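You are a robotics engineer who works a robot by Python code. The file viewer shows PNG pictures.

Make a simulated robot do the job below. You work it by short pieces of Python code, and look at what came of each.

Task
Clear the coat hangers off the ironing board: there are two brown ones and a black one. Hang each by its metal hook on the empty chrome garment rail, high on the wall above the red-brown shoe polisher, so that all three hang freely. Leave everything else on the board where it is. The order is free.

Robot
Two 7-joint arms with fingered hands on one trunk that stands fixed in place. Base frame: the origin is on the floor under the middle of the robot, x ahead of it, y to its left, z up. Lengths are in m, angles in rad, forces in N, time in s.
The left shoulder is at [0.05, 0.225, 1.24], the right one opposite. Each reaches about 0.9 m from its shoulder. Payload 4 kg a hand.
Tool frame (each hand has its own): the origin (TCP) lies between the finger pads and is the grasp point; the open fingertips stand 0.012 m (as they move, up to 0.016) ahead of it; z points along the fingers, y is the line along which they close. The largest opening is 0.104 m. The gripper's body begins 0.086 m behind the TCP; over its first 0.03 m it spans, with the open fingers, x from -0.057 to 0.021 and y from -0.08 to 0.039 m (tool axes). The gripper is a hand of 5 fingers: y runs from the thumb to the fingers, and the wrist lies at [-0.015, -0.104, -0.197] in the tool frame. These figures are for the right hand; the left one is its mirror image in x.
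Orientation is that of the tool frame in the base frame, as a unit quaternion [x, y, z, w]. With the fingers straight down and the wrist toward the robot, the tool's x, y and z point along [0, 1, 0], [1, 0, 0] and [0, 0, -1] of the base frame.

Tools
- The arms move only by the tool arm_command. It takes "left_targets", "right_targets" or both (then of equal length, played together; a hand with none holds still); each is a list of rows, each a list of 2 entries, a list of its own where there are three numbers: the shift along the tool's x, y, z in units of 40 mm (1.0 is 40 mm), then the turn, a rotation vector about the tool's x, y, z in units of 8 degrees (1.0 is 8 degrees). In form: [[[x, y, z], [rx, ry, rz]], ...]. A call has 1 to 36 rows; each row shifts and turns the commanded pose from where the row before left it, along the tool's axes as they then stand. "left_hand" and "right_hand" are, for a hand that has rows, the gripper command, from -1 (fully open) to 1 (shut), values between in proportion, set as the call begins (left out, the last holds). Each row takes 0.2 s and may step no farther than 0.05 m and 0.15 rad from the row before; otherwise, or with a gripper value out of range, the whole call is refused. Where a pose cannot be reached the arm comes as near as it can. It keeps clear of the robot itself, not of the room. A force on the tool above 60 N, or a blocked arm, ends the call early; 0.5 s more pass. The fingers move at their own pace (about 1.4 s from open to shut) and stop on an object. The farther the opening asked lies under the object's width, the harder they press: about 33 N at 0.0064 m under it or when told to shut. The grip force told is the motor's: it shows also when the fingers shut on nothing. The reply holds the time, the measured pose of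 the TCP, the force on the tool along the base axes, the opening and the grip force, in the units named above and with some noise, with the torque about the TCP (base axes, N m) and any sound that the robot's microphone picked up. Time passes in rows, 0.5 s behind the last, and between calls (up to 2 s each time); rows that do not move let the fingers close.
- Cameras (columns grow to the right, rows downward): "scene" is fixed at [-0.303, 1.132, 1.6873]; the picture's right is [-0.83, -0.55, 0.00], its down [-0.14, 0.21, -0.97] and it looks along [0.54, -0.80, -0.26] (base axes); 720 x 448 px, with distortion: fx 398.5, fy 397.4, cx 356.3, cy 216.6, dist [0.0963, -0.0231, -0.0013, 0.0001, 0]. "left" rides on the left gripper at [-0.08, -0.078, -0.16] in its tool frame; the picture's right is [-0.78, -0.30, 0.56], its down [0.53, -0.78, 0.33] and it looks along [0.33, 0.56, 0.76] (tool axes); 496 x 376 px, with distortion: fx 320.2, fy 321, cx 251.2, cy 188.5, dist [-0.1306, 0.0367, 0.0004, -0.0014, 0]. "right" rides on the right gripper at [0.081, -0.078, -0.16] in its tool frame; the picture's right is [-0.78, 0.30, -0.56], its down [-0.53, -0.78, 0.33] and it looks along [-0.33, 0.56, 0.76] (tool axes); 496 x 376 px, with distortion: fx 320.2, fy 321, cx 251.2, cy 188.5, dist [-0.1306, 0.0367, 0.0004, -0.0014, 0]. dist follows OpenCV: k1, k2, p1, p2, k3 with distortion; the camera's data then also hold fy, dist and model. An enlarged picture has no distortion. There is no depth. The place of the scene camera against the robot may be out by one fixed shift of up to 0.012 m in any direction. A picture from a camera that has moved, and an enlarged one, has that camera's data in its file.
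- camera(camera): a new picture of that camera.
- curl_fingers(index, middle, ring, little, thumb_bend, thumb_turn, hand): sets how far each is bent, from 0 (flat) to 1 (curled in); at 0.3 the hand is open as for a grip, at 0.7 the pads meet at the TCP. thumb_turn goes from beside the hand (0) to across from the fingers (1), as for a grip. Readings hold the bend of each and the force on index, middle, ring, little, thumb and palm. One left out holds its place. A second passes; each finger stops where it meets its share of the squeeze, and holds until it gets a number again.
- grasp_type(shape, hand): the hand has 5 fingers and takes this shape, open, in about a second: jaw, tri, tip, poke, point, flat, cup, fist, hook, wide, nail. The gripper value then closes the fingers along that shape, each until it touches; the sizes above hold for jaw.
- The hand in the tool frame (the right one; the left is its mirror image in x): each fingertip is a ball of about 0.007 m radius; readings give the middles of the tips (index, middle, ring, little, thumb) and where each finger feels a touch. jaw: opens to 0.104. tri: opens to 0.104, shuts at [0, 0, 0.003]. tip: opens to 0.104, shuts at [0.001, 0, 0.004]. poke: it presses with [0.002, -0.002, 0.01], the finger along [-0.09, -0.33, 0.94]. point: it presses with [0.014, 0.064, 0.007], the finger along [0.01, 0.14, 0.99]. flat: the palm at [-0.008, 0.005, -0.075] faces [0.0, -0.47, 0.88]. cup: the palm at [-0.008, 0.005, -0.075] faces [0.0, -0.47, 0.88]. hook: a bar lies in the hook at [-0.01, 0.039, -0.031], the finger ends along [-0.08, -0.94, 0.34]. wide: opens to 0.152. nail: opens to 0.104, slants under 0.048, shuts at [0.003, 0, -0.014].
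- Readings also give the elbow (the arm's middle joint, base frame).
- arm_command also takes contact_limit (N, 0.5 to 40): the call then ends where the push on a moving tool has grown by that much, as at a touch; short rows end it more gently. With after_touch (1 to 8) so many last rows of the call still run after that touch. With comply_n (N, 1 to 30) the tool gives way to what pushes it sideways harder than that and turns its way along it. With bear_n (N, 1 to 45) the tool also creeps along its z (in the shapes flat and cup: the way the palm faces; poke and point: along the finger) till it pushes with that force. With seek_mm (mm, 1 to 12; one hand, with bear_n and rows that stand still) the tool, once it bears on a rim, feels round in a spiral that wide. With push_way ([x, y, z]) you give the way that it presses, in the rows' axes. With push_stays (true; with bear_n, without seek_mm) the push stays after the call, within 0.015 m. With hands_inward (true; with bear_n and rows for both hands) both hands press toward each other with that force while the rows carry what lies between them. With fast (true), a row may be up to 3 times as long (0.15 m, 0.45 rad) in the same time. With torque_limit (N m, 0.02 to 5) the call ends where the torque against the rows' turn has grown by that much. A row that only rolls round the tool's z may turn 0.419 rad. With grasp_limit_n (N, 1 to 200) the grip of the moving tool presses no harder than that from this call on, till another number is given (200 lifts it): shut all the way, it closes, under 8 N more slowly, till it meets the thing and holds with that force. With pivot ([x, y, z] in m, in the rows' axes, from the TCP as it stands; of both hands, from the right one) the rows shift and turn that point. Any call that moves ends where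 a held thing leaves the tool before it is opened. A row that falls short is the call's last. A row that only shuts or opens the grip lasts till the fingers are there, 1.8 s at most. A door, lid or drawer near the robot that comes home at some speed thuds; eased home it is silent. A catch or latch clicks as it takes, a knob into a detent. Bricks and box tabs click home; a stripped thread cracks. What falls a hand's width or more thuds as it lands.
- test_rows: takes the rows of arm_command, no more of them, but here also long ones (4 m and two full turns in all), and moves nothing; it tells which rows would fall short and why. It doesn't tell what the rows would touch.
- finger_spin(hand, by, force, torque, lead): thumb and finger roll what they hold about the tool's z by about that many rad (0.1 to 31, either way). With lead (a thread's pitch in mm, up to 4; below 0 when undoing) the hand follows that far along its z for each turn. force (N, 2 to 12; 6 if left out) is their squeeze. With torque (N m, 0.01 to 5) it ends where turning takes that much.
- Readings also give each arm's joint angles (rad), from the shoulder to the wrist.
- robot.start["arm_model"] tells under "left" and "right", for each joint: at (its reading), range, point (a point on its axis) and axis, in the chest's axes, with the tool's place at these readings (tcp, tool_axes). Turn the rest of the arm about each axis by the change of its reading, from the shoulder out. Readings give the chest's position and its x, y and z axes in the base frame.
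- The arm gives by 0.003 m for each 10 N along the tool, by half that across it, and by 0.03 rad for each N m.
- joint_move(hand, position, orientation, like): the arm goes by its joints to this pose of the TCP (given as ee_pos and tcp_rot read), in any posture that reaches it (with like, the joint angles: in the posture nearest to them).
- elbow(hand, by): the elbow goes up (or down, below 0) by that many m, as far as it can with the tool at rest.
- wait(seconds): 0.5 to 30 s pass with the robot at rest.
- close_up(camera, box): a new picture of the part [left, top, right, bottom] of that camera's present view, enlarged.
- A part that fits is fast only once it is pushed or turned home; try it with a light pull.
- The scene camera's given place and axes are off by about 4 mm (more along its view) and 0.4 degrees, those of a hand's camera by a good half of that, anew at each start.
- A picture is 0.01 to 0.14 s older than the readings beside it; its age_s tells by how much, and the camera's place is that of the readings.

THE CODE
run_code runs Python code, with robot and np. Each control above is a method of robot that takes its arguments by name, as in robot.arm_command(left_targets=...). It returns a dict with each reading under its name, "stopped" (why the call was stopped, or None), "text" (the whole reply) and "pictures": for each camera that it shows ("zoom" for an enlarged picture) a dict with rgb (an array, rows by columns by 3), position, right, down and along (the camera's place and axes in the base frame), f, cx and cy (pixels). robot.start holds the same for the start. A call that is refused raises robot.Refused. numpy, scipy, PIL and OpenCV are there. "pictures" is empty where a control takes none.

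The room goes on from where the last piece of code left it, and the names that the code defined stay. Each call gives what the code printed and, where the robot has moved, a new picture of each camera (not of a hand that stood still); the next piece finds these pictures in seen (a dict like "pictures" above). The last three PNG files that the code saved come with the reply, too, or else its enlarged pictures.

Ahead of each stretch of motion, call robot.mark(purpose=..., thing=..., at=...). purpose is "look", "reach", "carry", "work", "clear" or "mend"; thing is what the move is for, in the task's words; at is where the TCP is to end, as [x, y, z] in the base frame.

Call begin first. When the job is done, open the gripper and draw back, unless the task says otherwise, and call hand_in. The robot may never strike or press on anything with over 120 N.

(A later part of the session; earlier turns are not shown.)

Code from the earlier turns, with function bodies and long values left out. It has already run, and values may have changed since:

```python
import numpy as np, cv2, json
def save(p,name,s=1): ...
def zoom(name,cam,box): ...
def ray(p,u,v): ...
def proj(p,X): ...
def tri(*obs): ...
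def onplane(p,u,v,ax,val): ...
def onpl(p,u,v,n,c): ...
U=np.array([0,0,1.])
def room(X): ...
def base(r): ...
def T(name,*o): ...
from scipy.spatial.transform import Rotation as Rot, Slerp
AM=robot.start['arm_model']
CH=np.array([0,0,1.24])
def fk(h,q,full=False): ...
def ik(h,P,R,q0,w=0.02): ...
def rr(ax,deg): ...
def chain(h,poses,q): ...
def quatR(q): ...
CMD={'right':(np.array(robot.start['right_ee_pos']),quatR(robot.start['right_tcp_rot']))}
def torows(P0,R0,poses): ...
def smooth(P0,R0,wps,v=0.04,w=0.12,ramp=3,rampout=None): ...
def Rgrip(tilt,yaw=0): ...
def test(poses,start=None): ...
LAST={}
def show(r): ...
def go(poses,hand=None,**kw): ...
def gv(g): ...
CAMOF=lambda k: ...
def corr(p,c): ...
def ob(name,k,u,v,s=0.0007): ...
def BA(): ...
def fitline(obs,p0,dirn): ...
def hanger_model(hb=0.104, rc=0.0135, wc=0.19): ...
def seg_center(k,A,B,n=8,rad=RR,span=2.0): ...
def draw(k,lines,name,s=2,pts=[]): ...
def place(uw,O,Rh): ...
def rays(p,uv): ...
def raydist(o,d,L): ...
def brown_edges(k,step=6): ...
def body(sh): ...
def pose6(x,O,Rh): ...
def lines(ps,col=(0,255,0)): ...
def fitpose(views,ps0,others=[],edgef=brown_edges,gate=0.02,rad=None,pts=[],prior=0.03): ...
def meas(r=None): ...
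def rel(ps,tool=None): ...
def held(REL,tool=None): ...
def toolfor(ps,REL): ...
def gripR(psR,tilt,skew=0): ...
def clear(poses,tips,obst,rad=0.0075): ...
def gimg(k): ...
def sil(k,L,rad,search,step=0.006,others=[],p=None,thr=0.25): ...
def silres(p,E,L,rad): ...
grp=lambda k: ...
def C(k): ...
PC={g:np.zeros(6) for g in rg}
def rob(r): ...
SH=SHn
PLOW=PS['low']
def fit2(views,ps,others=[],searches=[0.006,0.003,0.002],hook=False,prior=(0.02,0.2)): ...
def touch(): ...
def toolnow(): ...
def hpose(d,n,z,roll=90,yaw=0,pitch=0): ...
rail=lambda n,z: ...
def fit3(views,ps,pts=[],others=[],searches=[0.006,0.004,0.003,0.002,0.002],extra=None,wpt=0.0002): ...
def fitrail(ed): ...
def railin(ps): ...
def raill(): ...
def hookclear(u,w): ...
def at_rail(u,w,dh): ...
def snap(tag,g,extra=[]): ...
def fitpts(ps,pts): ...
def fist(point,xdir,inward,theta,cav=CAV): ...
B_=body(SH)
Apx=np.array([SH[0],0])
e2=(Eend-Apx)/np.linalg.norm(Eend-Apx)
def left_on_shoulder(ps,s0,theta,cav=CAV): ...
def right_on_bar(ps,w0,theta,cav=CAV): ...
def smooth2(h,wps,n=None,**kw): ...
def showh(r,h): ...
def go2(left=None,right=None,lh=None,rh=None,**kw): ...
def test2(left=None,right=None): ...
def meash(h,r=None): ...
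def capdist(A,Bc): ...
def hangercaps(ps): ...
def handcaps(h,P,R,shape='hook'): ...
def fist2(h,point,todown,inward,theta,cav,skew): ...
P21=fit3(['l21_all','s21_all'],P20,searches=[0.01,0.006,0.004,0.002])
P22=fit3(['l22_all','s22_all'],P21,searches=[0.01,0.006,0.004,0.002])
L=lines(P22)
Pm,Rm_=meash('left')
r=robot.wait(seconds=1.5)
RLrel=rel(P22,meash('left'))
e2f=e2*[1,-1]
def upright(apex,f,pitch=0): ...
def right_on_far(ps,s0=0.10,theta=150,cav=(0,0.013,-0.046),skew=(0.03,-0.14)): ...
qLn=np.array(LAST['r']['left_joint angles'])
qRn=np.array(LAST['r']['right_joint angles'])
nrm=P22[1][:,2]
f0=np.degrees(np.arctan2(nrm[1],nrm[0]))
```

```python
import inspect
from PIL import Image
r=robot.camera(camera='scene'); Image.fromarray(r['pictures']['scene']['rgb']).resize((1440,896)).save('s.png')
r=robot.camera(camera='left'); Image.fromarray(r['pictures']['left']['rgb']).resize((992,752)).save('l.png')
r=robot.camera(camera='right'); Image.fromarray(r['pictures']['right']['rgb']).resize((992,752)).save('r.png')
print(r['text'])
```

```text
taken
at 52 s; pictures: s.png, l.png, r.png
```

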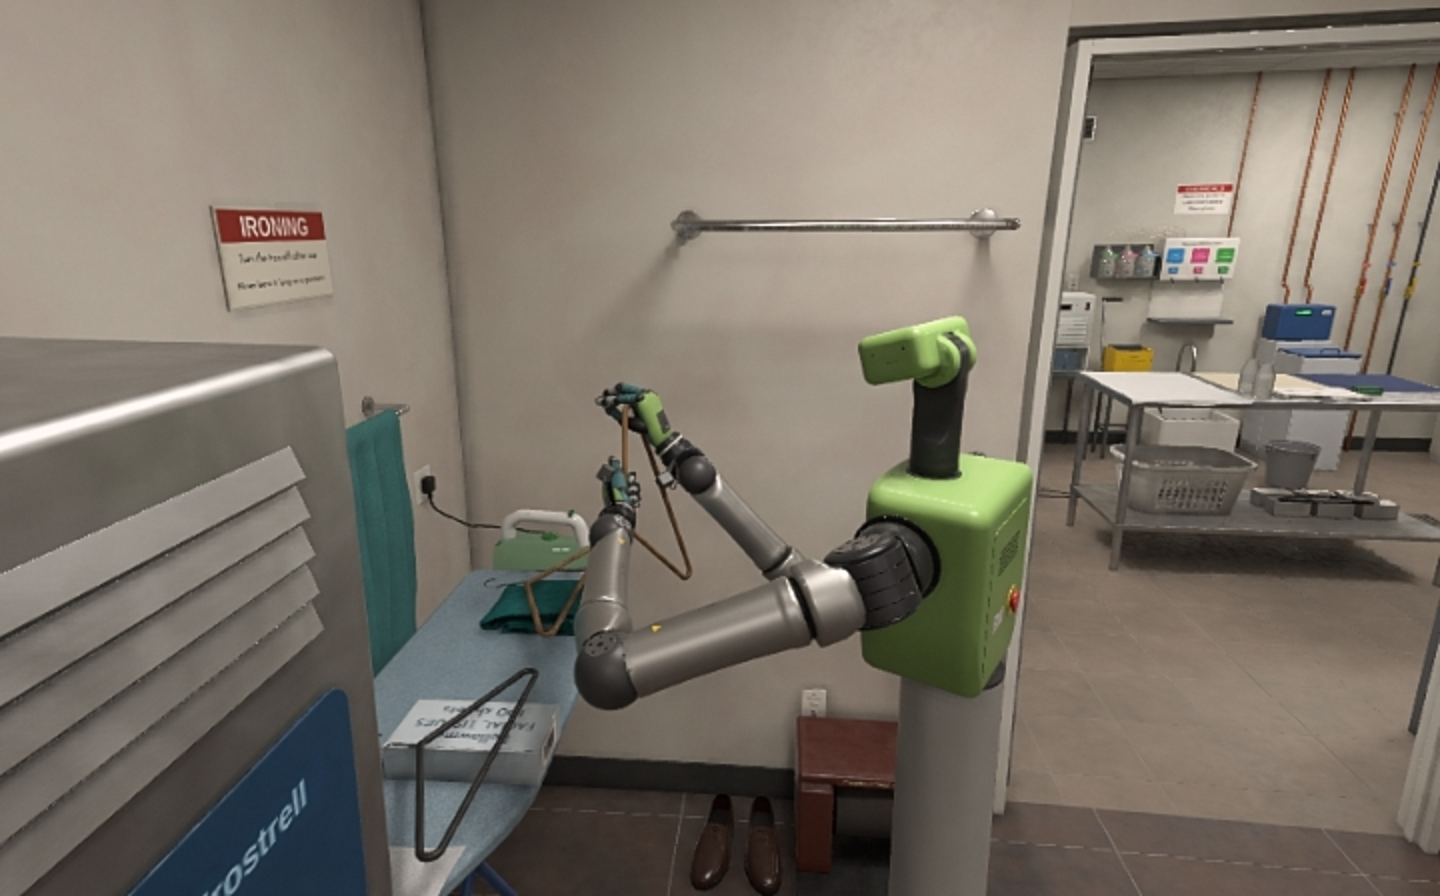

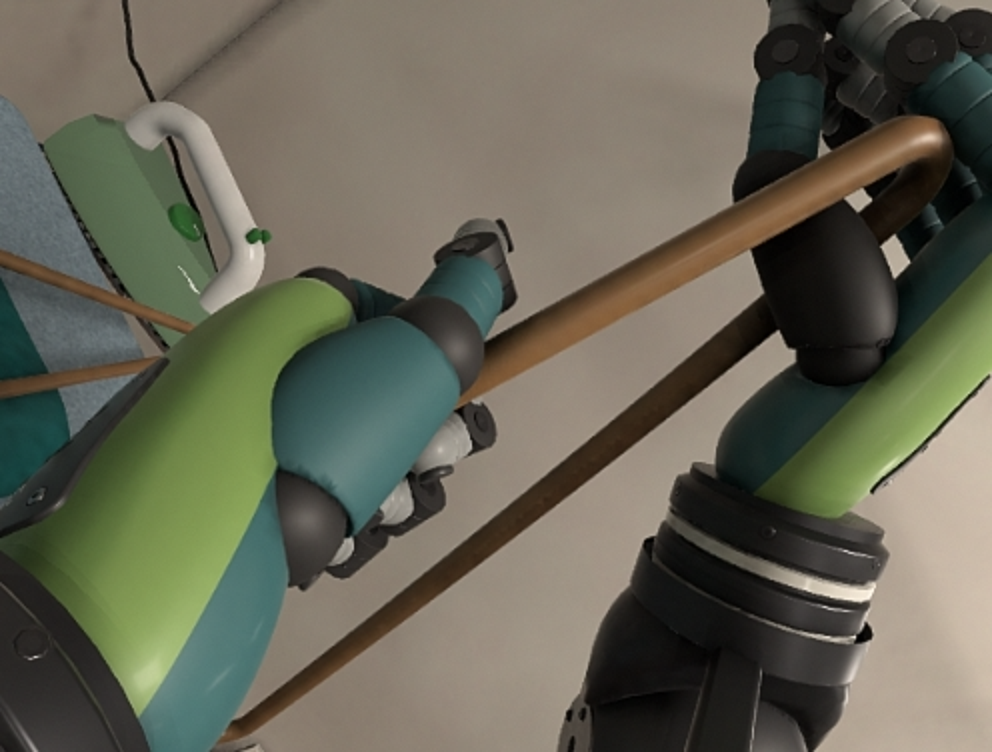

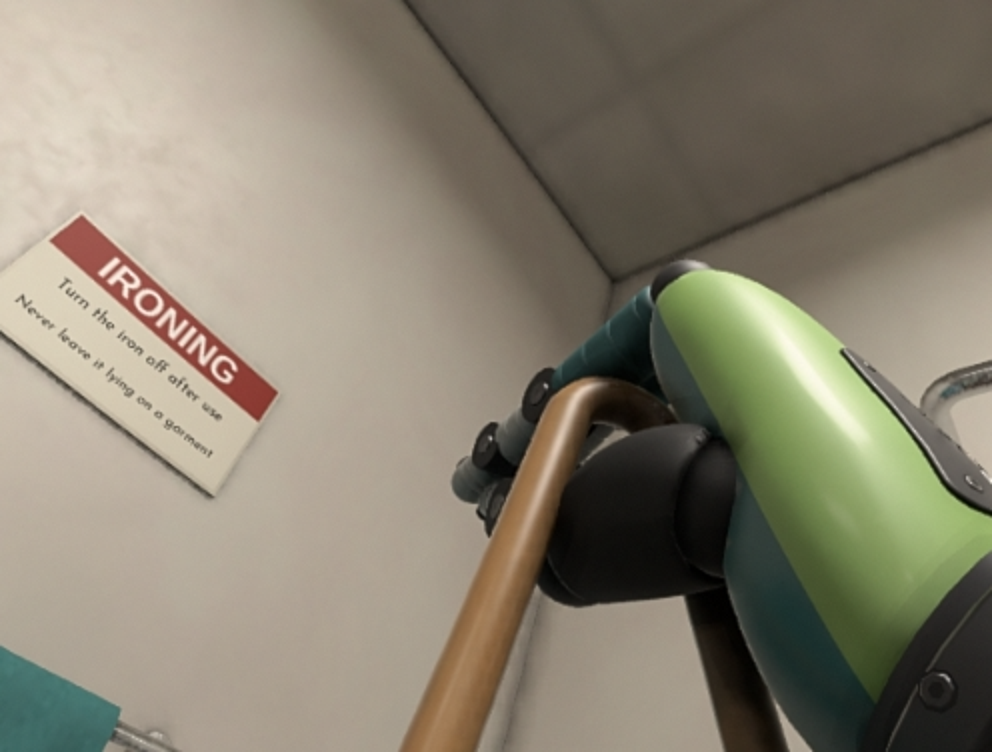

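```python
np.set_printoptions(suppress=True,precision=4,linewidth=160)
for h in ('left','right'):
    print(h,AM[h]['range']);print(AM[h]['axis']);print(AM[h]['point']);print(AM[h]['at'])
print(CH,SH,B_.round(3).tolist(),Apx,e2,e2f,RLrel,P22,CMD)
print(LAST['r']['text'])
print(robot.start.keys())
```

```text
left [[-1.15192, 2.96706], [-0.40143, 2.56563], [-2.56563, 2.56563], [0.03491, 2.51327], [-2.86234, 2.86234], [-2.00713, 2.00713], [-3.00197, 3.00197]]
[[0.0, -1.0, 0.0], [-0.6598, 0.0, 0.7514], [-0.5853, -0.6272, -0.5139], [0.7193, -0.1091, -0.6861], [-0.4903, 0.6198, -0.6127], [0.5048, 0.775, 0.3801], [-0.6016, 0.0002, 0.7988]]
[[0.05, 0.155, 0.0], [0.05, 0.225, 0.0], [0.1115, 0.2909, 0.054], [0.2623, 0.4291, 0.1902], [0.324, 0.3792, 0.2627], [0.434, 0.2401, 0.4002], [0.4671, 0.2401, 0.3563]]
[2.29144, 0.67789, -1.4303, 1.35612, -1.55299, 1.76627, -2.45725]
right [[-1.15192, 2.96706], [-0.40143, 2.56563], [-2.56563, 2.56563], [0.03491, 2.51327], [-2.86234, 2.86234], [-2.00713, 2.00713], [-3.00197, 3.00197]]
[[0.0, -1.0, 0.0], [0.5509, 0.0, -0.8346], [0.6643, -0.6054, 0.4384], [-0.6964, -0.288, 0.6574], [0.407, 0.5959, 0.6923], [0.5009, -0.7794, 0.3764], [0.6013, 0.0005, -0.799]]
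[[0.05, -0.155, 0.0], [0.05, -0.225, 0.0], [0.1198, -0.2886, 0.046], [0.2879, -0.422, 0.1657], [0.3428, -0.3741, 0.2448], [0.4341, -0.2404, 0.4001], [0.4672, -0.2404, 0.3562]]
[2.15426, 0.65031, -1.20044, 1.35595, 1.44723, -1.88391, 0.67823]
[0.   0.   1.24] [0.1131 0.1906 0.0127 0.0053] [[0.113, -0.0], [0.024, -0.196], [0.021, -0.2], [0.017, -0.202], [0.013, -0.203], [0.008, -0.202], [0.004, -0.199], [0.001, -0.195], [0.0, -0.191], [0.0, 0.191], [0.001, 0.195], [0.004, 0.199], [0.008, 0.202], [0.013, 0.203], [0.017, 0.202], [0.021, 0.2], [0.024, 0.196], [0.113, 0.0]] [0.1131 0.    ] [-0.4127 -0.9109] [-0.4127  0.9109] (array([0.0518, 0.0056, 0.0389]), array([[ 0.1977,  0.9796, -0.0361],
       [-0.0111, -0.0346, -0.9993],
       [-0.9802,  0.198 ,  0.004 ]])) (array([ 0.5961, -0.0593,  1.1733]), array([[ 0.0966, -0.1107, -0.9892],
       [ 0.942 , -0.3106,  0.1267],
       [-0.3213, -0.9441,  0.0742]])) {'right': (array([0.68, 0.02, 1.36]), array([[-0.2556, -0.1543,  0.9544],
       [ 0.9653,  0.0129,  0.2606],
       [-0.0526,  0.9879,  0.1456]])), 'left': (array([ 0.5979, -0.0118,  1.2198]), array([[-0.0584,  0.9908, -0.1223],
       [-0.1181, -0.1285, -0.9846],
       [-0.9913, -0.0431,  0.1245]]))}
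time: 51.8
left_ee_pos: [0.598, -0.014, 1.2198]
left_tcp_rot: [-0.486, -0.447, 0.572, -0.487]
left_force: [-0.9, -1.0, 0.8]
left_mean force: [-0.54, -0.67, 0.53]
left_ft_torque: [0.03, -0.12, 0.01]
left_finger_gap: 0.0445
left_grasp_force: 2.4
left_shape: fingers
left_bend: [0.9, 0.98, 1.0, 0.89, 0.82, 0.14]
left_finger forces: [2.8, 0.1, 0.1, 1.9, 0.1, 0.0]
left_fingertips: [[-0.0062, 0.0016, -0.0446], [0.0101, -0.0054, -0.0546], [0.0245, -0.0086, -0.0615], [0.0392, -0.0082, -0.0491], [-0.0383, 0.0503, -0.0402]]
left_touch: [[-0.0067, 0.0055, -0.0484], -, -, [0.0504, 0.0137, -0.0651], -]
left_joint angles: [1.148, 0.712, -1.155, 1.728, -0.935, 0.15, -2.379]
left_elbow: [0.3057, 0.4392, 1.1355]
right_ee_pos: [0.6789, 0.02, 1.3604]
right_tcp_rot: [0.385, 0.531, 0.588, 0.474]
right_force: [0.3, 1.0, -0.5]
right_mean force: [0.67, 0.83, 0.08]
right_ft_torque: [0.19, -0.11, -0.07]
right_finger_gap: 0.0
right_grasp_force: 23.8
right_shape: jaw
right_bend: [0.7, 0.71, 0.73, 0.72, 0.74, 1.0]
right_finger forces: [3.1, 0.0, 0.0, 0.0, 10.5, 0.0]
right_fingertips: [[0.0074, 0.002, 0.0041], [-0.0101, 0.0043, 0.0029], [-0.0268, -0.0036, -0.0007], [-0.0414, 0.0017, -0.0129], [-0.0007, 0.0001, 0.0002]]
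right_touch: [[0.0088, 0.0141, -0.0552], -, -, -, [0.0019, -0.0239, -0.0687]]
right_joint angles: [0.747, -0.185, -0.34, 1.641, -1.196, -0.126, 1.145]
right_elbow: [0.2962, -0.1568, 1.0001]
chest position: [-0.0002, 0.0007, 1.2402]
chest axes: [[1.0, 0.0, 0.0], [0.0, 1.0, 0.0], [0.0, 0.0, 1.0]]
dict_keys(['stopped', 'text', 'time', 'left_ee_pos', 'left_tcp_rot', 'left_force', 'left_ft_torque', 'left_finger_gap', 'left_grasp_force', 'left_shape', 'left_bend', 'left_finger forces', 'left_fingertips', 'left_joint angles', 'left_elbow', 'right_ee_pos', 'right_tcp_rot', 'right_force', 'right_ft_torque', 'right_finger_gap', 'right_grasp_force', 'right_shape', 'right_bend', 'right_finger forces', 'right_fingertips', 'right_joint angles', 'right_elbow', 'chest position', 'chest axes', 'pictures', 'arm_model'])
at 52 s; pictures: none, as the robot has not moved
```

```python
qL=np.array(LAST['r']['left_joint angles']);qR=np.array(LAST['r']['right_joint angles'])
def left_near(ps,s0,theta,cav=(0.015,0.0063,-0.0583),skew=(-0.036,-0.229),little_to_apex=True):
    e=ps[1][:,:2]@e2;pt=place((Apx+s0*e2)[None],*ps)[0]
    return fist2('left',pt,-e if little_to_apex else e,-ps[1][:,0],theta,cav,skew)
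for s0 in (0.07,0.078,0.085):
    P,R=left_near(P22,s0,92);print(s0,((P-CMD['left'][0])*1000).round(1),np.degrees(Rot.from_matrix(R@CMD['left'][1].T).magnitude()))
def chain2(h,poses,q,n=8):
    worst=0;lo,hi=np.array(AM[h]['range']).T;mg=9
    for P,R in poses:
        p0,r0=fk(h,q);sl=Slerp([0,1],Rot.from_matrix([r0,R]))
        for s in np.linspace(0,1,n+1)[1:]:
            q,e,er,pts=ik(h,p0+(P-p0)*s,sl(s).as_matrix(),q);worst=max(worst,e,er*0.2);mg=min(mg,np.minimum(q-lo,hi-q).min())
    return q,round(worst,4),round(mg,2),pts
print('A')
for f in (0,25):
  for th in (0,30,60):
    for ap in ((0.55,0.0,1.22),(0.55,0.0,1.32)):
        ps=upright(ap,f);T=left_near(ps,0.078,th)
        q,wst,mg,pts=chain2('left',[T],qL)
        print(f,th,ap,q.round(2),wst,mg,'elbow',room(pts[3]).round(2),'wrist',pts[5].round(2),'rot',np.degrees(Rot.from_matrix(T[1]@CMD['left'][1].T).magnitude()).round())
print('E')
for f in (80,100):
  for th in (92,120,145):
    for ap in ((0.52,0.0,1.22),(0.52,0.0,1.32)):
        ps=upright(ap,f);T=left_near(ps,0.078,th)
        q,wst,mg,pts=chain2('left',[T],qL)
        print(f,th,ap,q.round(2),wst,mg,'elbow',room(pts[3]).round(2),'wrist',pts[5].round(2),'rot',np.degrees(Rot.from_matrix(T[1]@CMD['left'][1].T).magnitude()).round())
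```

```text
0.07 [ 3.  -3.7  9. ] 2.4370086790872896
0.078 [ 3.5 -4.6 16.9] 2.4370086790872896
0.085 [ 3.9 -5.3 23.9] 2.4370086790872896
A
0 0 (0.55, 0.0, 1.22) [ 1.51  0.58 -1.31  2.02  0.75 -1.55 -1.39] 0.0 0.35 elbow [0.5  0.18 1.23] wrist [0.41 0.08 1.3 ] rot 139.0
0 0 (0.55, 0.0, 1.32) [ 1.83  0.57 -1.38  1.92  1.03 -1.53 -1.41] 0.0001 0.35 elbow [0.49 0.18 1.32] wrist [0.41 0.08 1.4 ] rot 139.0
0 30 (0.55, 0.0, 1.22) [ 1.77  0.59 -1.51  1.76  1.47 -1.38 -1.71] 0.0001 0.37 elbow [0.5  0.19 1.3 ] wrist [0.49 0.11 1.35] rot 152.0
0 30 (0.55, 0.0, 1.32) [ 2.    0.54 -1.54  1.62  1.69 -1.44 -1.79] 0.0001 0.38 elbow [0.48 0.18 1.37] wrist [0.49 0.11 1.45] rot 152.0
0 60 (0.55, 0.0, 1.22) [ 1.85  0.45 -1.66  1.37  2.04 -1.55 -2.14] 0.0001 0.41 elbow [0.49 0.14 1.33] wrist [0.58 0.11 1.36] rot 166.0
0 60 (0.55, 0.0, 1.32) [ 2.03  0.39 -1.69  1.21  2.19 -1.68 -2.19] 0.0001 0.32 elbow [0.47 0.13 1.39] wrist [0.58 0.11 1.46] rot 166.0
25 0 (0.55, 0.0, 1.22) [ 0.7  -0.36 -0.41  1.99 -0.72 -1.99 -2.32] 0.0002 0.02 elbow [ 0.28 -0.05  1.  ] wrist [0.39 0.02 1.3 ] rot 152.0
25 0 (0.55, 0.0, 1.32) [ 0.89 -0.38 -0.37  1.95 -0.73 -1.99 -2.39] 0.0266 0.02 elbow [ 0.32 -0.07  1.05] wrist [0.39 0.02 1.37] rot 152.0
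25 30 (0.55, 0.0, 1.22) [ 1.84  0.53 -1.57  1.85  1.4  -1.52 -1.14] 0.0001 0.3 elbow [0.49 0.17 1.32] wrist [0.45 0.07 1.35] rot 166.0
25 30 (0.55, 0.0, 1.32) [ 2.09  0.49 -1.61  1.71  1.64 -1.55 -1.25] 0.0001 0.3 elbow [0.47 0.17 1.4 ] wrist [0.45 0.07 1.45] rot 166.0
25 60 (0.55, 0.0, 1.22) [ 2.38  0.4  -2.55  1.8  -2.84 -0.51 -2.71] 0.1443 0.02 elbow [0.42 0.17 1.46] wrist [0.5  0.16 1.29] rot 180.0
25 60 (0.55, 0.0, 1.32) [ 2.44  0.28 -2.55  1.33 -2.84 -1.26 -2.39] 0.203 0.02 elbow [0.4  0.14 1.49] wrist [0.57 0.17 1.43] rot 180.0
E
80 92 (0.52, 0.0, 1.22) [ 2.51  0.34 -2.55  1.97 -2.84 -0.5  -1.84] 0.0743 0.02 elbow [0.39 0.16 1.5 ] wrist [0.44 0.13 1.31] rot 135.0
80 92 (0.52, 0.0, 1.32) [ 1.97  0.67 -1.47  2.17 -1.57  1.   -2.98] 0.0889 0.02 elbow [0.48 0.22 1.35] wrist [0.34 0.1  1.39] rot 135.0
80 120 (0.52, 0.0, 1.22) [ 2.25  0.53 -2.43  1.86 -2.7  -0.76 -2.21] 0.0708 0.02 elbow [0.45 0.2  1.42] wrist [0.49 0.17 1.26] rot 126.0
80 120 (0.52, 0.0, 1.32) [ 2.43  0.53 -2.4   1.8  -2.71 -0.88 -1.98] 0.0793 0.02 elbow [0.42 0.22 1.46] wrist [0.49 0.17 1.36] rot 126.0
80 145 (0.52, 0.0, 1.22) [ 1.92  0.61 -2.21  1.73 -2.64 -1.03 -2.41] 0.09 0.02 elbow [0.49 0.2  1.33] wrist [0.52 0.18 1.19] rot 121.0
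80 145 (0.52, 0.0, 1.32) [ 2.11  0.62 -2.17  1.73 -2.6  -1.06 -2.22] 0.0727 0.02 elbow [0.47 0.22 1.38] wrist [0.52 0.18 1.29] rot 121.0
100 92 (0.52, 0.0, 1.22) [ 2.08  0.6  -1.89  2.12 -1.57  0.68 -2.98] 0.0199 0.02 elbow [0.47 0.21 1.38] wrist [0.38 0.09 1.31] rot 126.0
100 92 (0.52, 0.0, 1.32) [ 1.74  0.56 -1.2   2.02 -1.57  1.28 -2.98] 0.0283 0.02 elbow [0.5  0.18 1.3 ] wrist [0.38 0.09 1.42] rot 126.0
100 120 (0.52, 0.0, 1.22) [ 2.24  0.59 -2.34  2.05 -2.45 -0.27 -2.29] 0.0386 0.02 elbow [0.45 0.21 1.42] wrist [0.43 0.15 1.26] rot 119.0
100 120 (0.52, 0.0, 1.32) [ 2.55  0.51 -2.42  1.99 -2.46 -0.45 -2.02] 0.0413 0.02 elbow [0.39 0.22 1.49] wrist [0.43 0.15 1.36] rot 119.0
100 145 (0.52, 0.0, 1.22) [ 1.82  0.73 -2.03  1.95 -2.5  -0.52 -2.55] 0.0494 0.02 elbow [0.49 0.24 1.3 ] wrist [0.46 0.17 1.19] rot 117.0
100 145 (0.52, 0.0, 1.32) [ 2.1   0.71 -2.08  1.95 -2.43 -0.55 -2.36] 0.0491 0.02 elbow [0.47 0.24 1.37] wrist [0.46 0.17 1.29] rot 117.0
at 52 s; pictures: none, as the robot has not moved
```

```python
P0,R0=CMD['right']
print('near end in right tool',(R0.T@(place(B_[[1,4,8]],*P22)-P0).T).T.round(3))
P1=P0+np.array([0,0,-0.008])
robot.mark(purpose='mend',thing='brown hanger 1: take the right thumb out of its end',at=P1.tolist())
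poses=[(P0,R0)]*2+[(P0+(P1-P0)*s,R0) for s in (0.2,0.45,0.7,0.9,1.0)]
r=go2(right=poses,rh=-1.0)
```

```text
near end in right tool [[ 0.02  -0.    -0.057]
 [ 0.011  0.01  -0.058]
 [-0.003  0.003 -0.066]]
left t 54.5 stopped None tcp(room) [ 0.5176 -0.3002  1.2196] F [0.5 0.9 0.7] tq [-0.01  0.03  0.  ] gap 0.0461 grip 2.0 lag [-0.7 -1.8 -0.2] 0.3
  q [1.15, 0.712, -1.157, 1.726, -0.934, 0.15, -2.375] elbow [0.3057, 0.4392, 1.1355] bend [0.94, 0.98, 1.0, 0.89, 0.82, 0.14] ff [1.8, 0.0, 0.1, 0.0, 1.1, 1.1]
  tips [[-0.0045, 0.0011, -0.0509], [0.0101, -0.0054, -0.0546], [0.0245, -0.0086, -0.0615], [0.0408, -0.0087, -0.0496], [-0.0383, 0.0503, -0.0402]]
   ['left_touch: [[-0.0048, 0.0069, -0.055], -, -, -, [-0.0317, 0.0153, -0.0543]]']
right t 54.5 stopped None tcp(room) [ 0.6057 -0.3089  1.3505] F [-0.2  0.9  0.1] tq [ 0.01 -0.    0.03] gap 0.1008 grip 0.1 lag [ 0.2  1.2 -1.5] 0.4
  q [0.738, -0.161, -0.361, 1.637, -1.319, -0.138, 1.29] elbow [0.2965, -0.1614, 0.9957] bend [0.31, 0.3, 0.3, 0.32, 0.32, 0.97] ff [0.1, 0.0, 0.0, 0.0, 2.3, 0.1]
  tips [[0.0058, 0.0575, 0.0034], [-0.0114, 0.0587, 0.0044], [-0.028, 0.0595, 0.0004], [-0.0424, 0.0573, -0.0193], [0.0002, -0.0574, 0.0019]]
   ['right_touch: [-, -, -, -, [0.0076, -0.0331, -0.0646]]']
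at 54 s; pictures: scene, right
```

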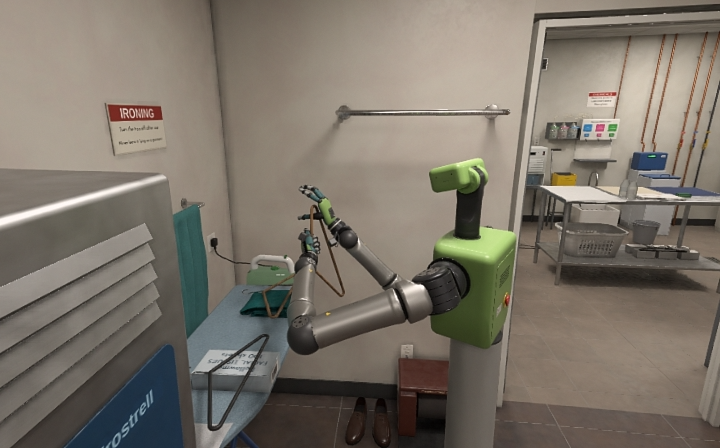

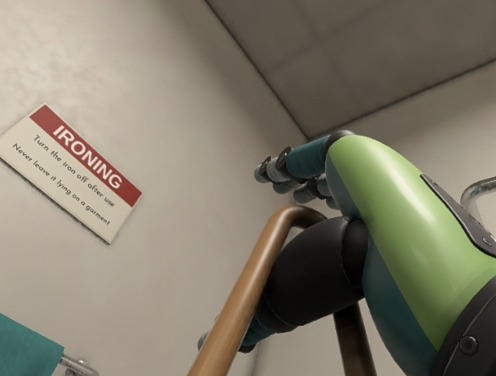

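```python
import io,contextlib
def zq(name,cam,box):
    with contextlib.redirect_stdout(io.StringIO()): zoom(name,cam,box)
    return name
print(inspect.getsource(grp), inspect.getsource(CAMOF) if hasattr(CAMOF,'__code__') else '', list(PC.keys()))
zq('r30_all','right',[0,0,496,376]);zq('l30_all','left',[0,0,496,376]);zq('s30_all','scene',[270,175,390,310])
P30=fitpose(['r30_all','l30_all','s30_all'],P22,others=[PLOW],gate=0.02,rad=0.0047)
P30=fit3(['r30_all','l30_all','s30_all'],P30,others=[PLOW])
for k in ('r30_all','l30_all','s30_all'): draw(k,lines(P30),k+'_d.png',s=1)
print('shift from P22 (mm)',((P30[0]-P22[0])*1000).round(1))
def rodin(ps,h,far=False):
    P,R=CMD[h];e=ps[1][:,:2]@(e2f if far else e2);a=R.T@(place(Apx[None],*ps)[0]-P);t=R.T@e
    for x in ((-0.03,-0.006,0.011,0.028,0.046) if h=='left' else (0.03,0.006,-0.011,-0.028,-0.046)):
        s=(x-a[0])/t[0];print('  x',x,'s',round(s,3),(a+s*t)[1:].round(4))
    g=-R.T@ps[1][:,0];print('  theta hanger',np.degrees(np.arctan2(g[2],g[1])).round(1),'dir',t.round(3),'gravity in tool',(-R[2]).round(2))
rodin(P30,'left')
P0,R0=CMD['right'];print('near end in right tool',(R0.T@(place(B_[[1,4,8]],*P30)-P0).T).T.round(3))
```

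```text
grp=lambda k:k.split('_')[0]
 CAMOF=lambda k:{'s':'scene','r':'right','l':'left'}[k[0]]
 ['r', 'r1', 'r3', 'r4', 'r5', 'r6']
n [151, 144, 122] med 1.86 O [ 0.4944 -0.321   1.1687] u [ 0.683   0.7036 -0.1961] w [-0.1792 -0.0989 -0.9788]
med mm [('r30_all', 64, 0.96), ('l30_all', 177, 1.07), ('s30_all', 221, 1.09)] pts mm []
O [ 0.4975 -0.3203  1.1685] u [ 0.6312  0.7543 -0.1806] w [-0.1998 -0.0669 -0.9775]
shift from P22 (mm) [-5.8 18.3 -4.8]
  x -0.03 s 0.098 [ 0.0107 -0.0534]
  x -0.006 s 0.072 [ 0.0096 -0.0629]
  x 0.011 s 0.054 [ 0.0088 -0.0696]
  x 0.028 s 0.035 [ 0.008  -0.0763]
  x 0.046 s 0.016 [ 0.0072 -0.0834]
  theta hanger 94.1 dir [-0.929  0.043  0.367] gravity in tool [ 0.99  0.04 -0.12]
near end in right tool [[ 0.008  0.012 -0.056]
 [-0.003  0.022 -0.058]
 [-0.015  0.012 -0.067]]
at 54 s; pictures: r30_all_d.png, l30_all_d.png, s30_all_d.png
```

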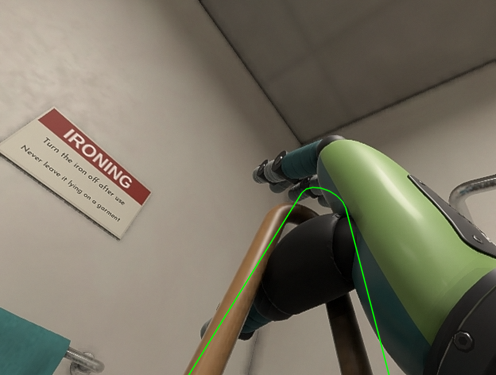

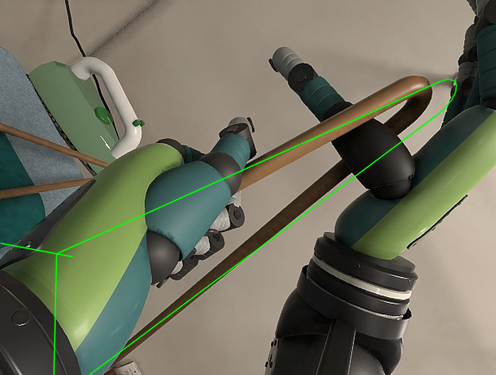

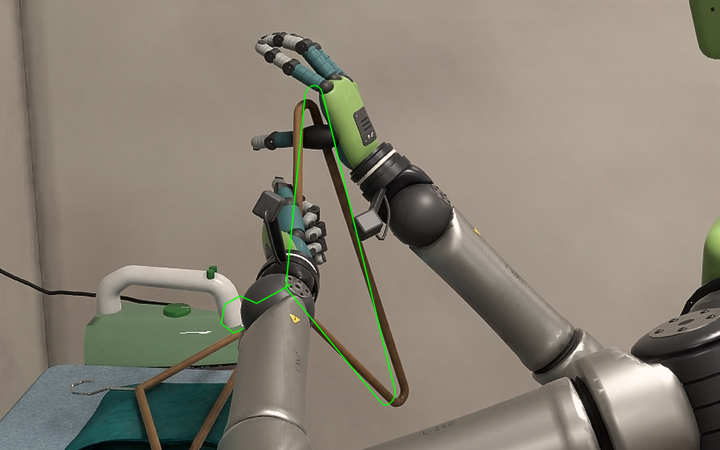

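```python
ne=(0.0127,-0.2033);fe=(0.0127,0.2033)
Pa=fitpts((P22[0]+[0,0,-0.015],P22[1]),[('r30_all',ne,291,214),('l30_all',ne,420,86),('s30_all',ne,306,103),('s30_all',fe,399,402)])
P30=fit3(['r30_all','l30_all','s30_all'],Pa,others=[PLOW],searches=[0.008,0.006,0.004,0.003,0.002,0.002])
for k in ('r30_all','l30_all','s30_all'): draw(k,lines(P30),k+'_d.png',s=2 if k[0]!='s' else 1.5)
print('shift from P22 (mm)',((P30[0]-P22[0])*1000).round(1))
rodin(P30,'left')
P0,R0=CMD['right'];print('near end in right tool',(R0.T@(place(B_[[1,4,8]],*P30)-P0).T).T.round(3))
```

```text
[ 1.5 -1.3 -0.8  0.5 -1.7  0.2 -0.  -0. ] [ 0.4982 -0.3314  1.1542] [ 0.5531  0.7904 -0.2635] [-0.2416 -0.1505 -0.9586]
med mm [('r30_all', 40, 0.54), ('l30_all', 236, 0.41), ('s30_all', 281, 0.33)] pts mm []
O [ 0.4971 -0.3277  1.1559] u [ 0.5281  0.8033 -0.2755] w [-0.2428 -0.1681 -0.9554]
shift from P22 (mm) [ -2.6  11.6 -17.3]
  x -0.03 s 0.12 [ 0.0068 -0.052 ]
  x -0.006 s 0.095 [ 0.0051 -0.0586]
  x 0.011 s 0.077 [ 0.004  -0.0632]
  x 0.028 s 0.06 [ 0.0028 -0.0679]
  x 0.046 s 0.041 [ 0.0016 -0.0729]
  theta hanger 87.9 dir [-0.962  0.065  0.264] gravity in tool [ 0.99  0.04 -0.12]
near end in right tool [[ 0.023 -0.006 -0.057]
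 [ 0.013  0.004 -0.057]
 [-0.    -0.005 -0.065]]
at 54 s; pictures: r30_all_d.png, l30_all_d.png, s30_all_d.png
```

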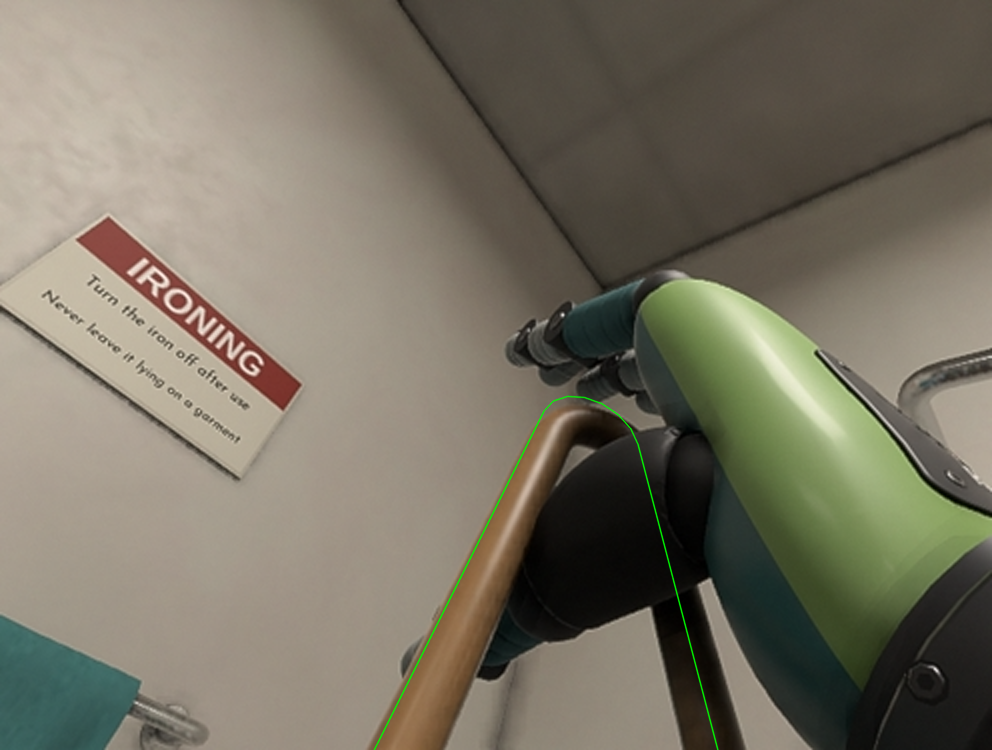

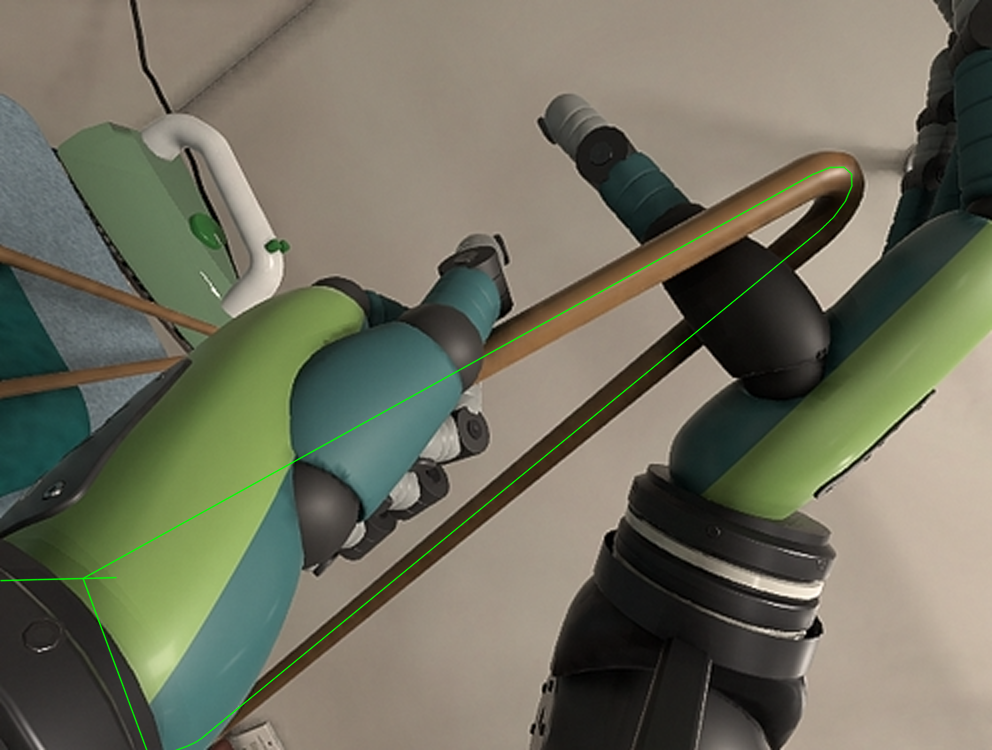

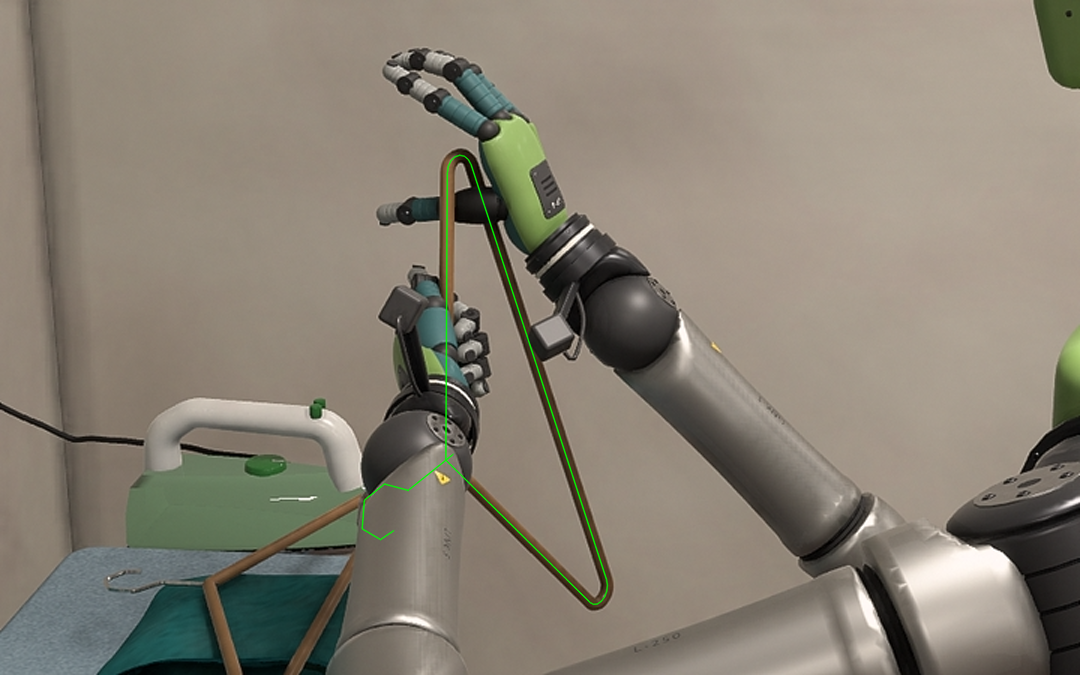

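```python
PR0,RR0=CMD['right'];PL0,RL0=CMD['left']
piv=place(np.array([[0.0193,-0.160]]),*P30)[0];print('pivot in right tool',RR0.T@(piv-PR0),'base',piv)
RLrel=rel(P30,CMD['left'])
ax=-P30[1][:,2];tdir=RR0@np.array([0,-0.22,0.975])
def ease(n,r=3,ro=None):
    ro=r if ro is None else ro
    k=np.arange(n);p=np.minimum(1,np.minimum((k+1)/(r+1),(n-k)/(ro+1)));return np.cumsum(p)/p.sum()
Lp=[];Rp=[]
for s in ease(14):
    Rr=rr(ax,75*s);bis=Rr@(P30[1][:,:2]@np.array([-0.21,-0.977]))
    Lp.append((piv+Rr@(PL0-piv)+bis*0.006*s,Rr@RL0));Rp.append((PR0-tdir*0.03*s,RR0))
def armcaps(h,q):
    p,r,pts=fk(h,q,True);return [(pts[1],pts[3],0.055),(pts[3],pts[5],0.042),(pts[5],pts[5],0.046)]
def rightopen(P,R):
    c=handcaps('right',P,R,'jaw')[:5]
    for x in (0.006,-0.011,-0.028,-0.043): c+=[(P+R@np.array([x,0.033,-0.075]),P+R@np.array([x,0.06,-0.035]),0.009),(P+R@np.array([x,0.06,-0.035]),P+R@np.array([x,0.059,0.003]),0.008)]
    return c
q=np.array(LAST['r']['left_joint angles']);q2=np.array(LAST['r']['right_joint angles'])
for (PL,RL),(PR,RR) in zip(Lp,Rp):
    q=ik('left',PL,RL,q)[0];q2=ik('right',PR,RR,q2)[0];ps=held(RLrel,(PL,RL))
    print(q.round(2),'hanger-right',capdist(hangercaps(ps),rightopen(PR,RR)),'hands',capdist(handcaps('left',PL,RL)+armcaps('left',q),rightopen(PR,RR)+armcaps('right',q2)),'hanger-larm',capdist(hangercaps(ps),armcaps('left',q)))
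test2(Lp,Rp)
print(ps[0],ps[1].round(2),Lp[-1][0])
```

```text
pivot in right tool [ 0.0122 -0.0382 -0.0699] base [0.6161 0.0131 1.3035]
[ 1.14  0.72 -1.13  1.73 -1.06  0.2  -2.27] hanger-right (5, 8, 3) hands (34, 3, 4) hanger-larm (77, 19, 2)
[ 1.17  0.74 -1.13  1.73 -1.15  0.25 -2.19] hanger-right (8, 8, 3) hands (38, 3, 4) hanger-larm (77, 19, 2)
[ 1.21  0.76 -1.14  1.72 -1.22  0.33 -2.14] hanger-right (13, 8, 3) hands (43, 3, 4) hanger-larm (77, 19, 2)
[ 1.27  0.77 -1.15  1.71 -1.28  0.45 -2.11] hanger-right (15, 6, 1) hands (52, 3, 4) hanger-larm (77, 19, 2)
[ 1.33  0.78 -1.16  1.69 -1.32  0.56 -2.1 ] hanger-right (16, 5, 1) hands (61, 3, 4) hanger-larm (77, 19, 2)
[ 1.39  0.78 -1.17  1.67 -1.35  0.68 -2.1 ] hanger-right (17, 5, 1) hands (70, 3, 4) hanger-larm (77, 19, 2)
[ 1.46  0.78 -1.18  1.64 -1.38  0.79 -2.12] hanger-right (19, 4, 1) hands (79, 17, 4) hanger-larm (77, 19, 2)
[ 1.52  0.76 -1.2   1.61 -1.41  0.9  -2.14] hanger-right (21, 4, 1) hands (83, 17, 0) hanger-larm (77, 19, 2)
[ 1.58  0.74 -1.22  1.58 -1.44  1.01 -2.16] hanger-right (24, 3, 1) hands (83, 17, 0) hanger-larm (77, 19, 2)
[ 1.65  0.71 -1.25  1.54 -1.46  1.11 -2.19] hanger-right (26, 3, 1) hands (83, 17, 0) hanger-larm (77, 19, 2)
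[ 1.72  0.67 -1.28  1.51 -1.48  1.2  -2.23] hanger-right (29, 4, 2) hands (79, 4, 5) hanger-larm (77, 19, 2)
[ 1.77  0.64 -1.32  1.47 -1.49  1.26 -2.26] hanger-right (30, 3, 2) hands (71, 4, 5) hanger-larm (77, 19, 2)
[ 1.82  0.62 -1.35  1.45 -1.5   1.29 -2.28] hanger-right (31, 3, 2) hands (66, 4, 5) hanger-larm (77, 19, 2)
[ 1.84  0.61 -1.38  1.44 -1.49  1.3  -2.29] hanger-right (32, 3, 2) hands (63, 4, 5) hanger-larm (77, 19, 2)
['every row is in reach']
[0.6191 0.1349 1.2068] [[ 0.15  0.04 -0.99]
 [ 0.5   0.86  0.11]
 [ 0.85 -0.51  0.11]] [0.6126 0.0833 1.2586]
at 54 s; pictures: scene
```

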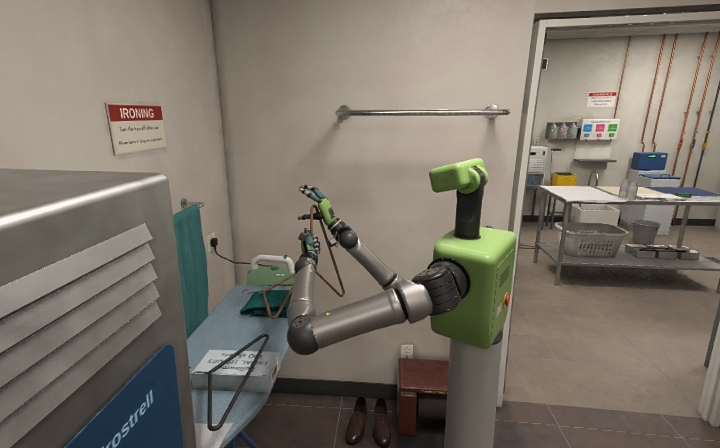

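```python
qa=q.copy()
def upg(G,f,pitch=0,s=0.075,tilt=0):
    """hanger upright, with the near shoulder's point s at G"""
    ps=upright([0,0,0],f,pitch);Rh=rr(ps[1][:,1],tilt)@ps[1];uw=Apx+s*e2
    return np.asarray(G)-Rh[:,:2]@uw,Rh
print('grip now',place((Apx+0.075*e2)[None],*ps)[0])
for Gend,fend in (((0.54,0.02,1.22),345),((0.54,0.02,1.22),360),((0.56,0.0,1.2),335),((0.52,0.0,1.25),350)):
    print(Gend,fend)
    q=qa.copy()
    wps=[((0.63,0.14,1.26),195,-12),((0.63,0.12,1.25),235,0),((0.61,0.08,1.24),275,0),((0.58,0.04,1.23),315,0),(Gend,fend,0)]
    for G,f,pt in wps:
        psx=upg(G,f,pt);T=toolfor(psx,RLrel);q,wst,mg,pts=chain2('left',[T],q,6)
        print('  ',f,q.round(2),wst,mg,'elbow',room(pts[3]).round(2),'wrist',pts[5].round(2),'hanger-arm',capdist(hangercaps(psx),armcaps('left',q)),'far end',place(B_[[13]],*psx)[0].round(2))
    TR=right_on_far(psx,0.10,150)
    qr,wst,mg,pts=chain2('right',[TR],q2,10);print('   right',qr.round(2),wst,mg,'elbow',pts[3].round(2),'wrist',pts[5].round(2),'hands',capdist(handcaps('left',*T)+armcaps('left',q),handcaps('right',*TR)+armcaps('right',qr)))
```

```text
grip now [0.6285 0.1176 1.3118]
(0.54, 0.02, 1.22) 345
   195 [ 1.99  0.56 -1.72  1.57 -1.78  1.39 -1.89] 0.0 0.62 elbow [0.48 0.19 1.36] wrist [0.53 0.13 1.4 ] hanger-arm (77, 19, 2) far end [0.56 0.38 1.14]
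   235 [ 2.12  0.16 -2.07  1.19 -1.5   1.7  -1.44] 0.0 0.31 elbow [0.44 0.06 1.41] wrist [0.58 0.03 1.39] hanger-arm (46, 20, 1) far end [0.41 0.28 1.18]
   275 [ 2.05 -0.12 -2.27  0.75 -1.11  1.97 -1.  ] 0.0001 0.04 elbow [ 0.4  -0.03  1.39] wrist [ 0.63 -0.02  1.38] hanger-arm (-11, 21, 1) far end [0.34 0.06 1.17]
   315 [ 2.09 -0.2  -2.55  0.71 -0.49  1.99 -0.37] 0.0148 0.02 elbow [ 0.38 -0.04  1.39] wrist [ 0.64 -0.02  1.37] hanger-arm (2, 19, 1) far end [ 0.39 -0.15  1.16]
   345 [ 2.03 -0.06 -2.29  0.79 -0.4   1.99  0.3 ] 0.0019 0.02 elbow [ 0.41 -0.01  1.38] wrist [0.64 0.01 1.36] hanger-arm (55, 19, 1) far end [ 0.47 -0.24  1.15]
   right [ 0.41  0.26 -0.65  2.35 -0.81 -1.3   1.26] 0.0 0.16 elbow [ 0.2  -0.3   0.93] wrist [ 0.31 -0.1   1.17] hands (83, 14, 4)
(0.54, 0.02, 1.22) 360
   195 [ 1.99  0.56 -1.72  1.57 -1.78  1.39 -1.89] 0.0 0.62 elbow [0.48 0.19 1.36] wrist [0.53 0.13 1.4 ] hanger-arm (77, 19, 2) far end [0.56 0.38 1.14]
   235 [ 2.12  0.16 -2.07  1.19 -1.5   1.7  -1.44] 0.0 0.31 elbow [0.44 0.06 1.41] wrist [0.58 0.03 1.39] hanger-arm (46, 20, 1) far end [0.41 0.28 1.18]
   275 [ 2.05 -0.12 -2.27  0.75 -1.11  1.97 -1.  ] 0.0001 0.04 elbow [ 0.4  -0.03  1.39] wrist [ 0.63 -0.02  1.38] hanger-arm (-11, 21, 1) far end [0.34 0.06 1.17]
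   315 [ 2.09 -0.2  -2.55  0.71 -0.49  1.99 -0.37] 0.0148 0.02 elbow [ 0.38 -0.04  1.39] wrist [ 0.64 -0.02  1.37] hanger-arm (2, 19, 1) far end [ 0.39 -0.15  1.16]
   360 [ 1.98  0.05 -2.11  0.86 -0.45  1.91  0.62] 0.0017 0.02 elbow [0.44 0.02 1.37] wrist [0.64 0.03 1.36] hanger-arm (72, 19, 1) far end [ 0.54 -0.25  1.15]
   right [ 0.52  0.53 -0.63  2.29 -0.45 -1.08  1.45] 0.0 0.23 elbow [ 0.22 -0.39  0.98] wrist [ 0.35 -0.16  1.17] hands (83, 14, 4)
(0.56, 0.0, 1.2) 335
   195 [ 1.99  0.56 -1.72  1.57 -1.78  1.39 -1.89] 0.0 0.62 elbow [0.48 0.19 1.36] wrist [0.53 0.13 1.4 ] hanger-arm (77, 19, 2) far end [0.56 0.38 1.14]
   235 [ 2.12  0.16 -2.07  1.19 -1.5   1.7  -1.44] 0.0 0.31 elbow [0.44 0.06 1.41] wrist [0.58 0.03 1.39] hanger-arm (46, 20, 1) far end [0.41 0.28 1.18]
   275 [ 2.05 -0.12 -2.27  0.75 -1.11  1.97 -1.  ] 0.0001 0.04 elbow [ 0.4  -0.03  1.39] wrist [ 0.63 -0.02  1.38] hanger-arm (-11, 21, 1) far end [0.34 0.06 1.17]
   315 [ 2.09 -0.2  -2.55  0.71 -0.49  1.99 -0.37] 0.0148 0.02 elbow [ 0.38 -0.04  1.39] wrist [ 0.64 -0.02  1.37] hanger-arm (2, 19, 1) far end [ 0.39 -0.15  1.16]
   335 [ 2.01 -0.23 -2.55  0.65 -0.28  1.99  0.02] 0.0073 0.02 elbow [ 0.38 -0.06  1.37] wrist [ 0.65 -0.03  1.34] hanger-arm (35, 19, 1) far end [ 0.45 -0.25  1.13]
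   right [ 0.34  0.17 -0.66  2.3  -1.04 -1.34  1.28] 0.0 0.22 elbow [ 0.18 -0.27  0.92] wrist [ 0.32 -0.08  1.15] hands (83, 14, 4)
(0.52, 0.0, 1.25) 350
   195 [ 1.99  0.56 -1.72  1.57 -1.78  1.39 -1.89] 0.0 0.62 elbow [0.48 0.19 1.36] wrist [0.53 0.13 1.4 ] hanger-arm (77, 19, 2) far end [0.56 0.38 1.14]
   235 [ 2.12  0.16 -2.07  1.19 -1.5   1.7  -1.44] 0.0 0.31 elbow [0.44 0.06 1.41] wrist [0.58 0.03 1.39] hanger-arm (46, 20, 1) far end [0.41 0.28 1.18]
   275 [ 2.05 -0.12 -2.27  0.75 -1.11  1.97 -1.  ] 0.0001 0.04 elbow [ 0.4  -0.03  1.39] wrist [ 0.63 -0.02  1.38] hanger-arm (-11, 21, 1) far end [0.34 0.06 1.17]
   315 [ 2.09 -0.2  -2.55  0.71 -0.49  1.99 -0.37] 0.0148 0.02 elbow [ 0.38 -0.04  1.39] wrist [ 0.64 -0.02  1.37] hanger-arm (2, 19, 1) far end [ 0.39 -0.15  1.16]
   350 [ 2.07 -0.04 -2.18  0.85 -0.38  1.97  0.48] 0.0024 0.02 elbow [ 0.41 -0.    1.4 ] wrist [ 0.62 -0.01  1.39] hanger-arm (64, 19, 1) far end [ 0.47 -0.27  1.18]
   right [ 0.47  0.37 -0.56  2.44 -0.57 -1.31  1.22] 0.0001 0.07 elbow [ 0.21 -0.34  0.95] wrist [ 0.31 -0.14  1.2 ] hands (83, 14, 4)
at 54 s; pictures: none, as the robot has not moved
```

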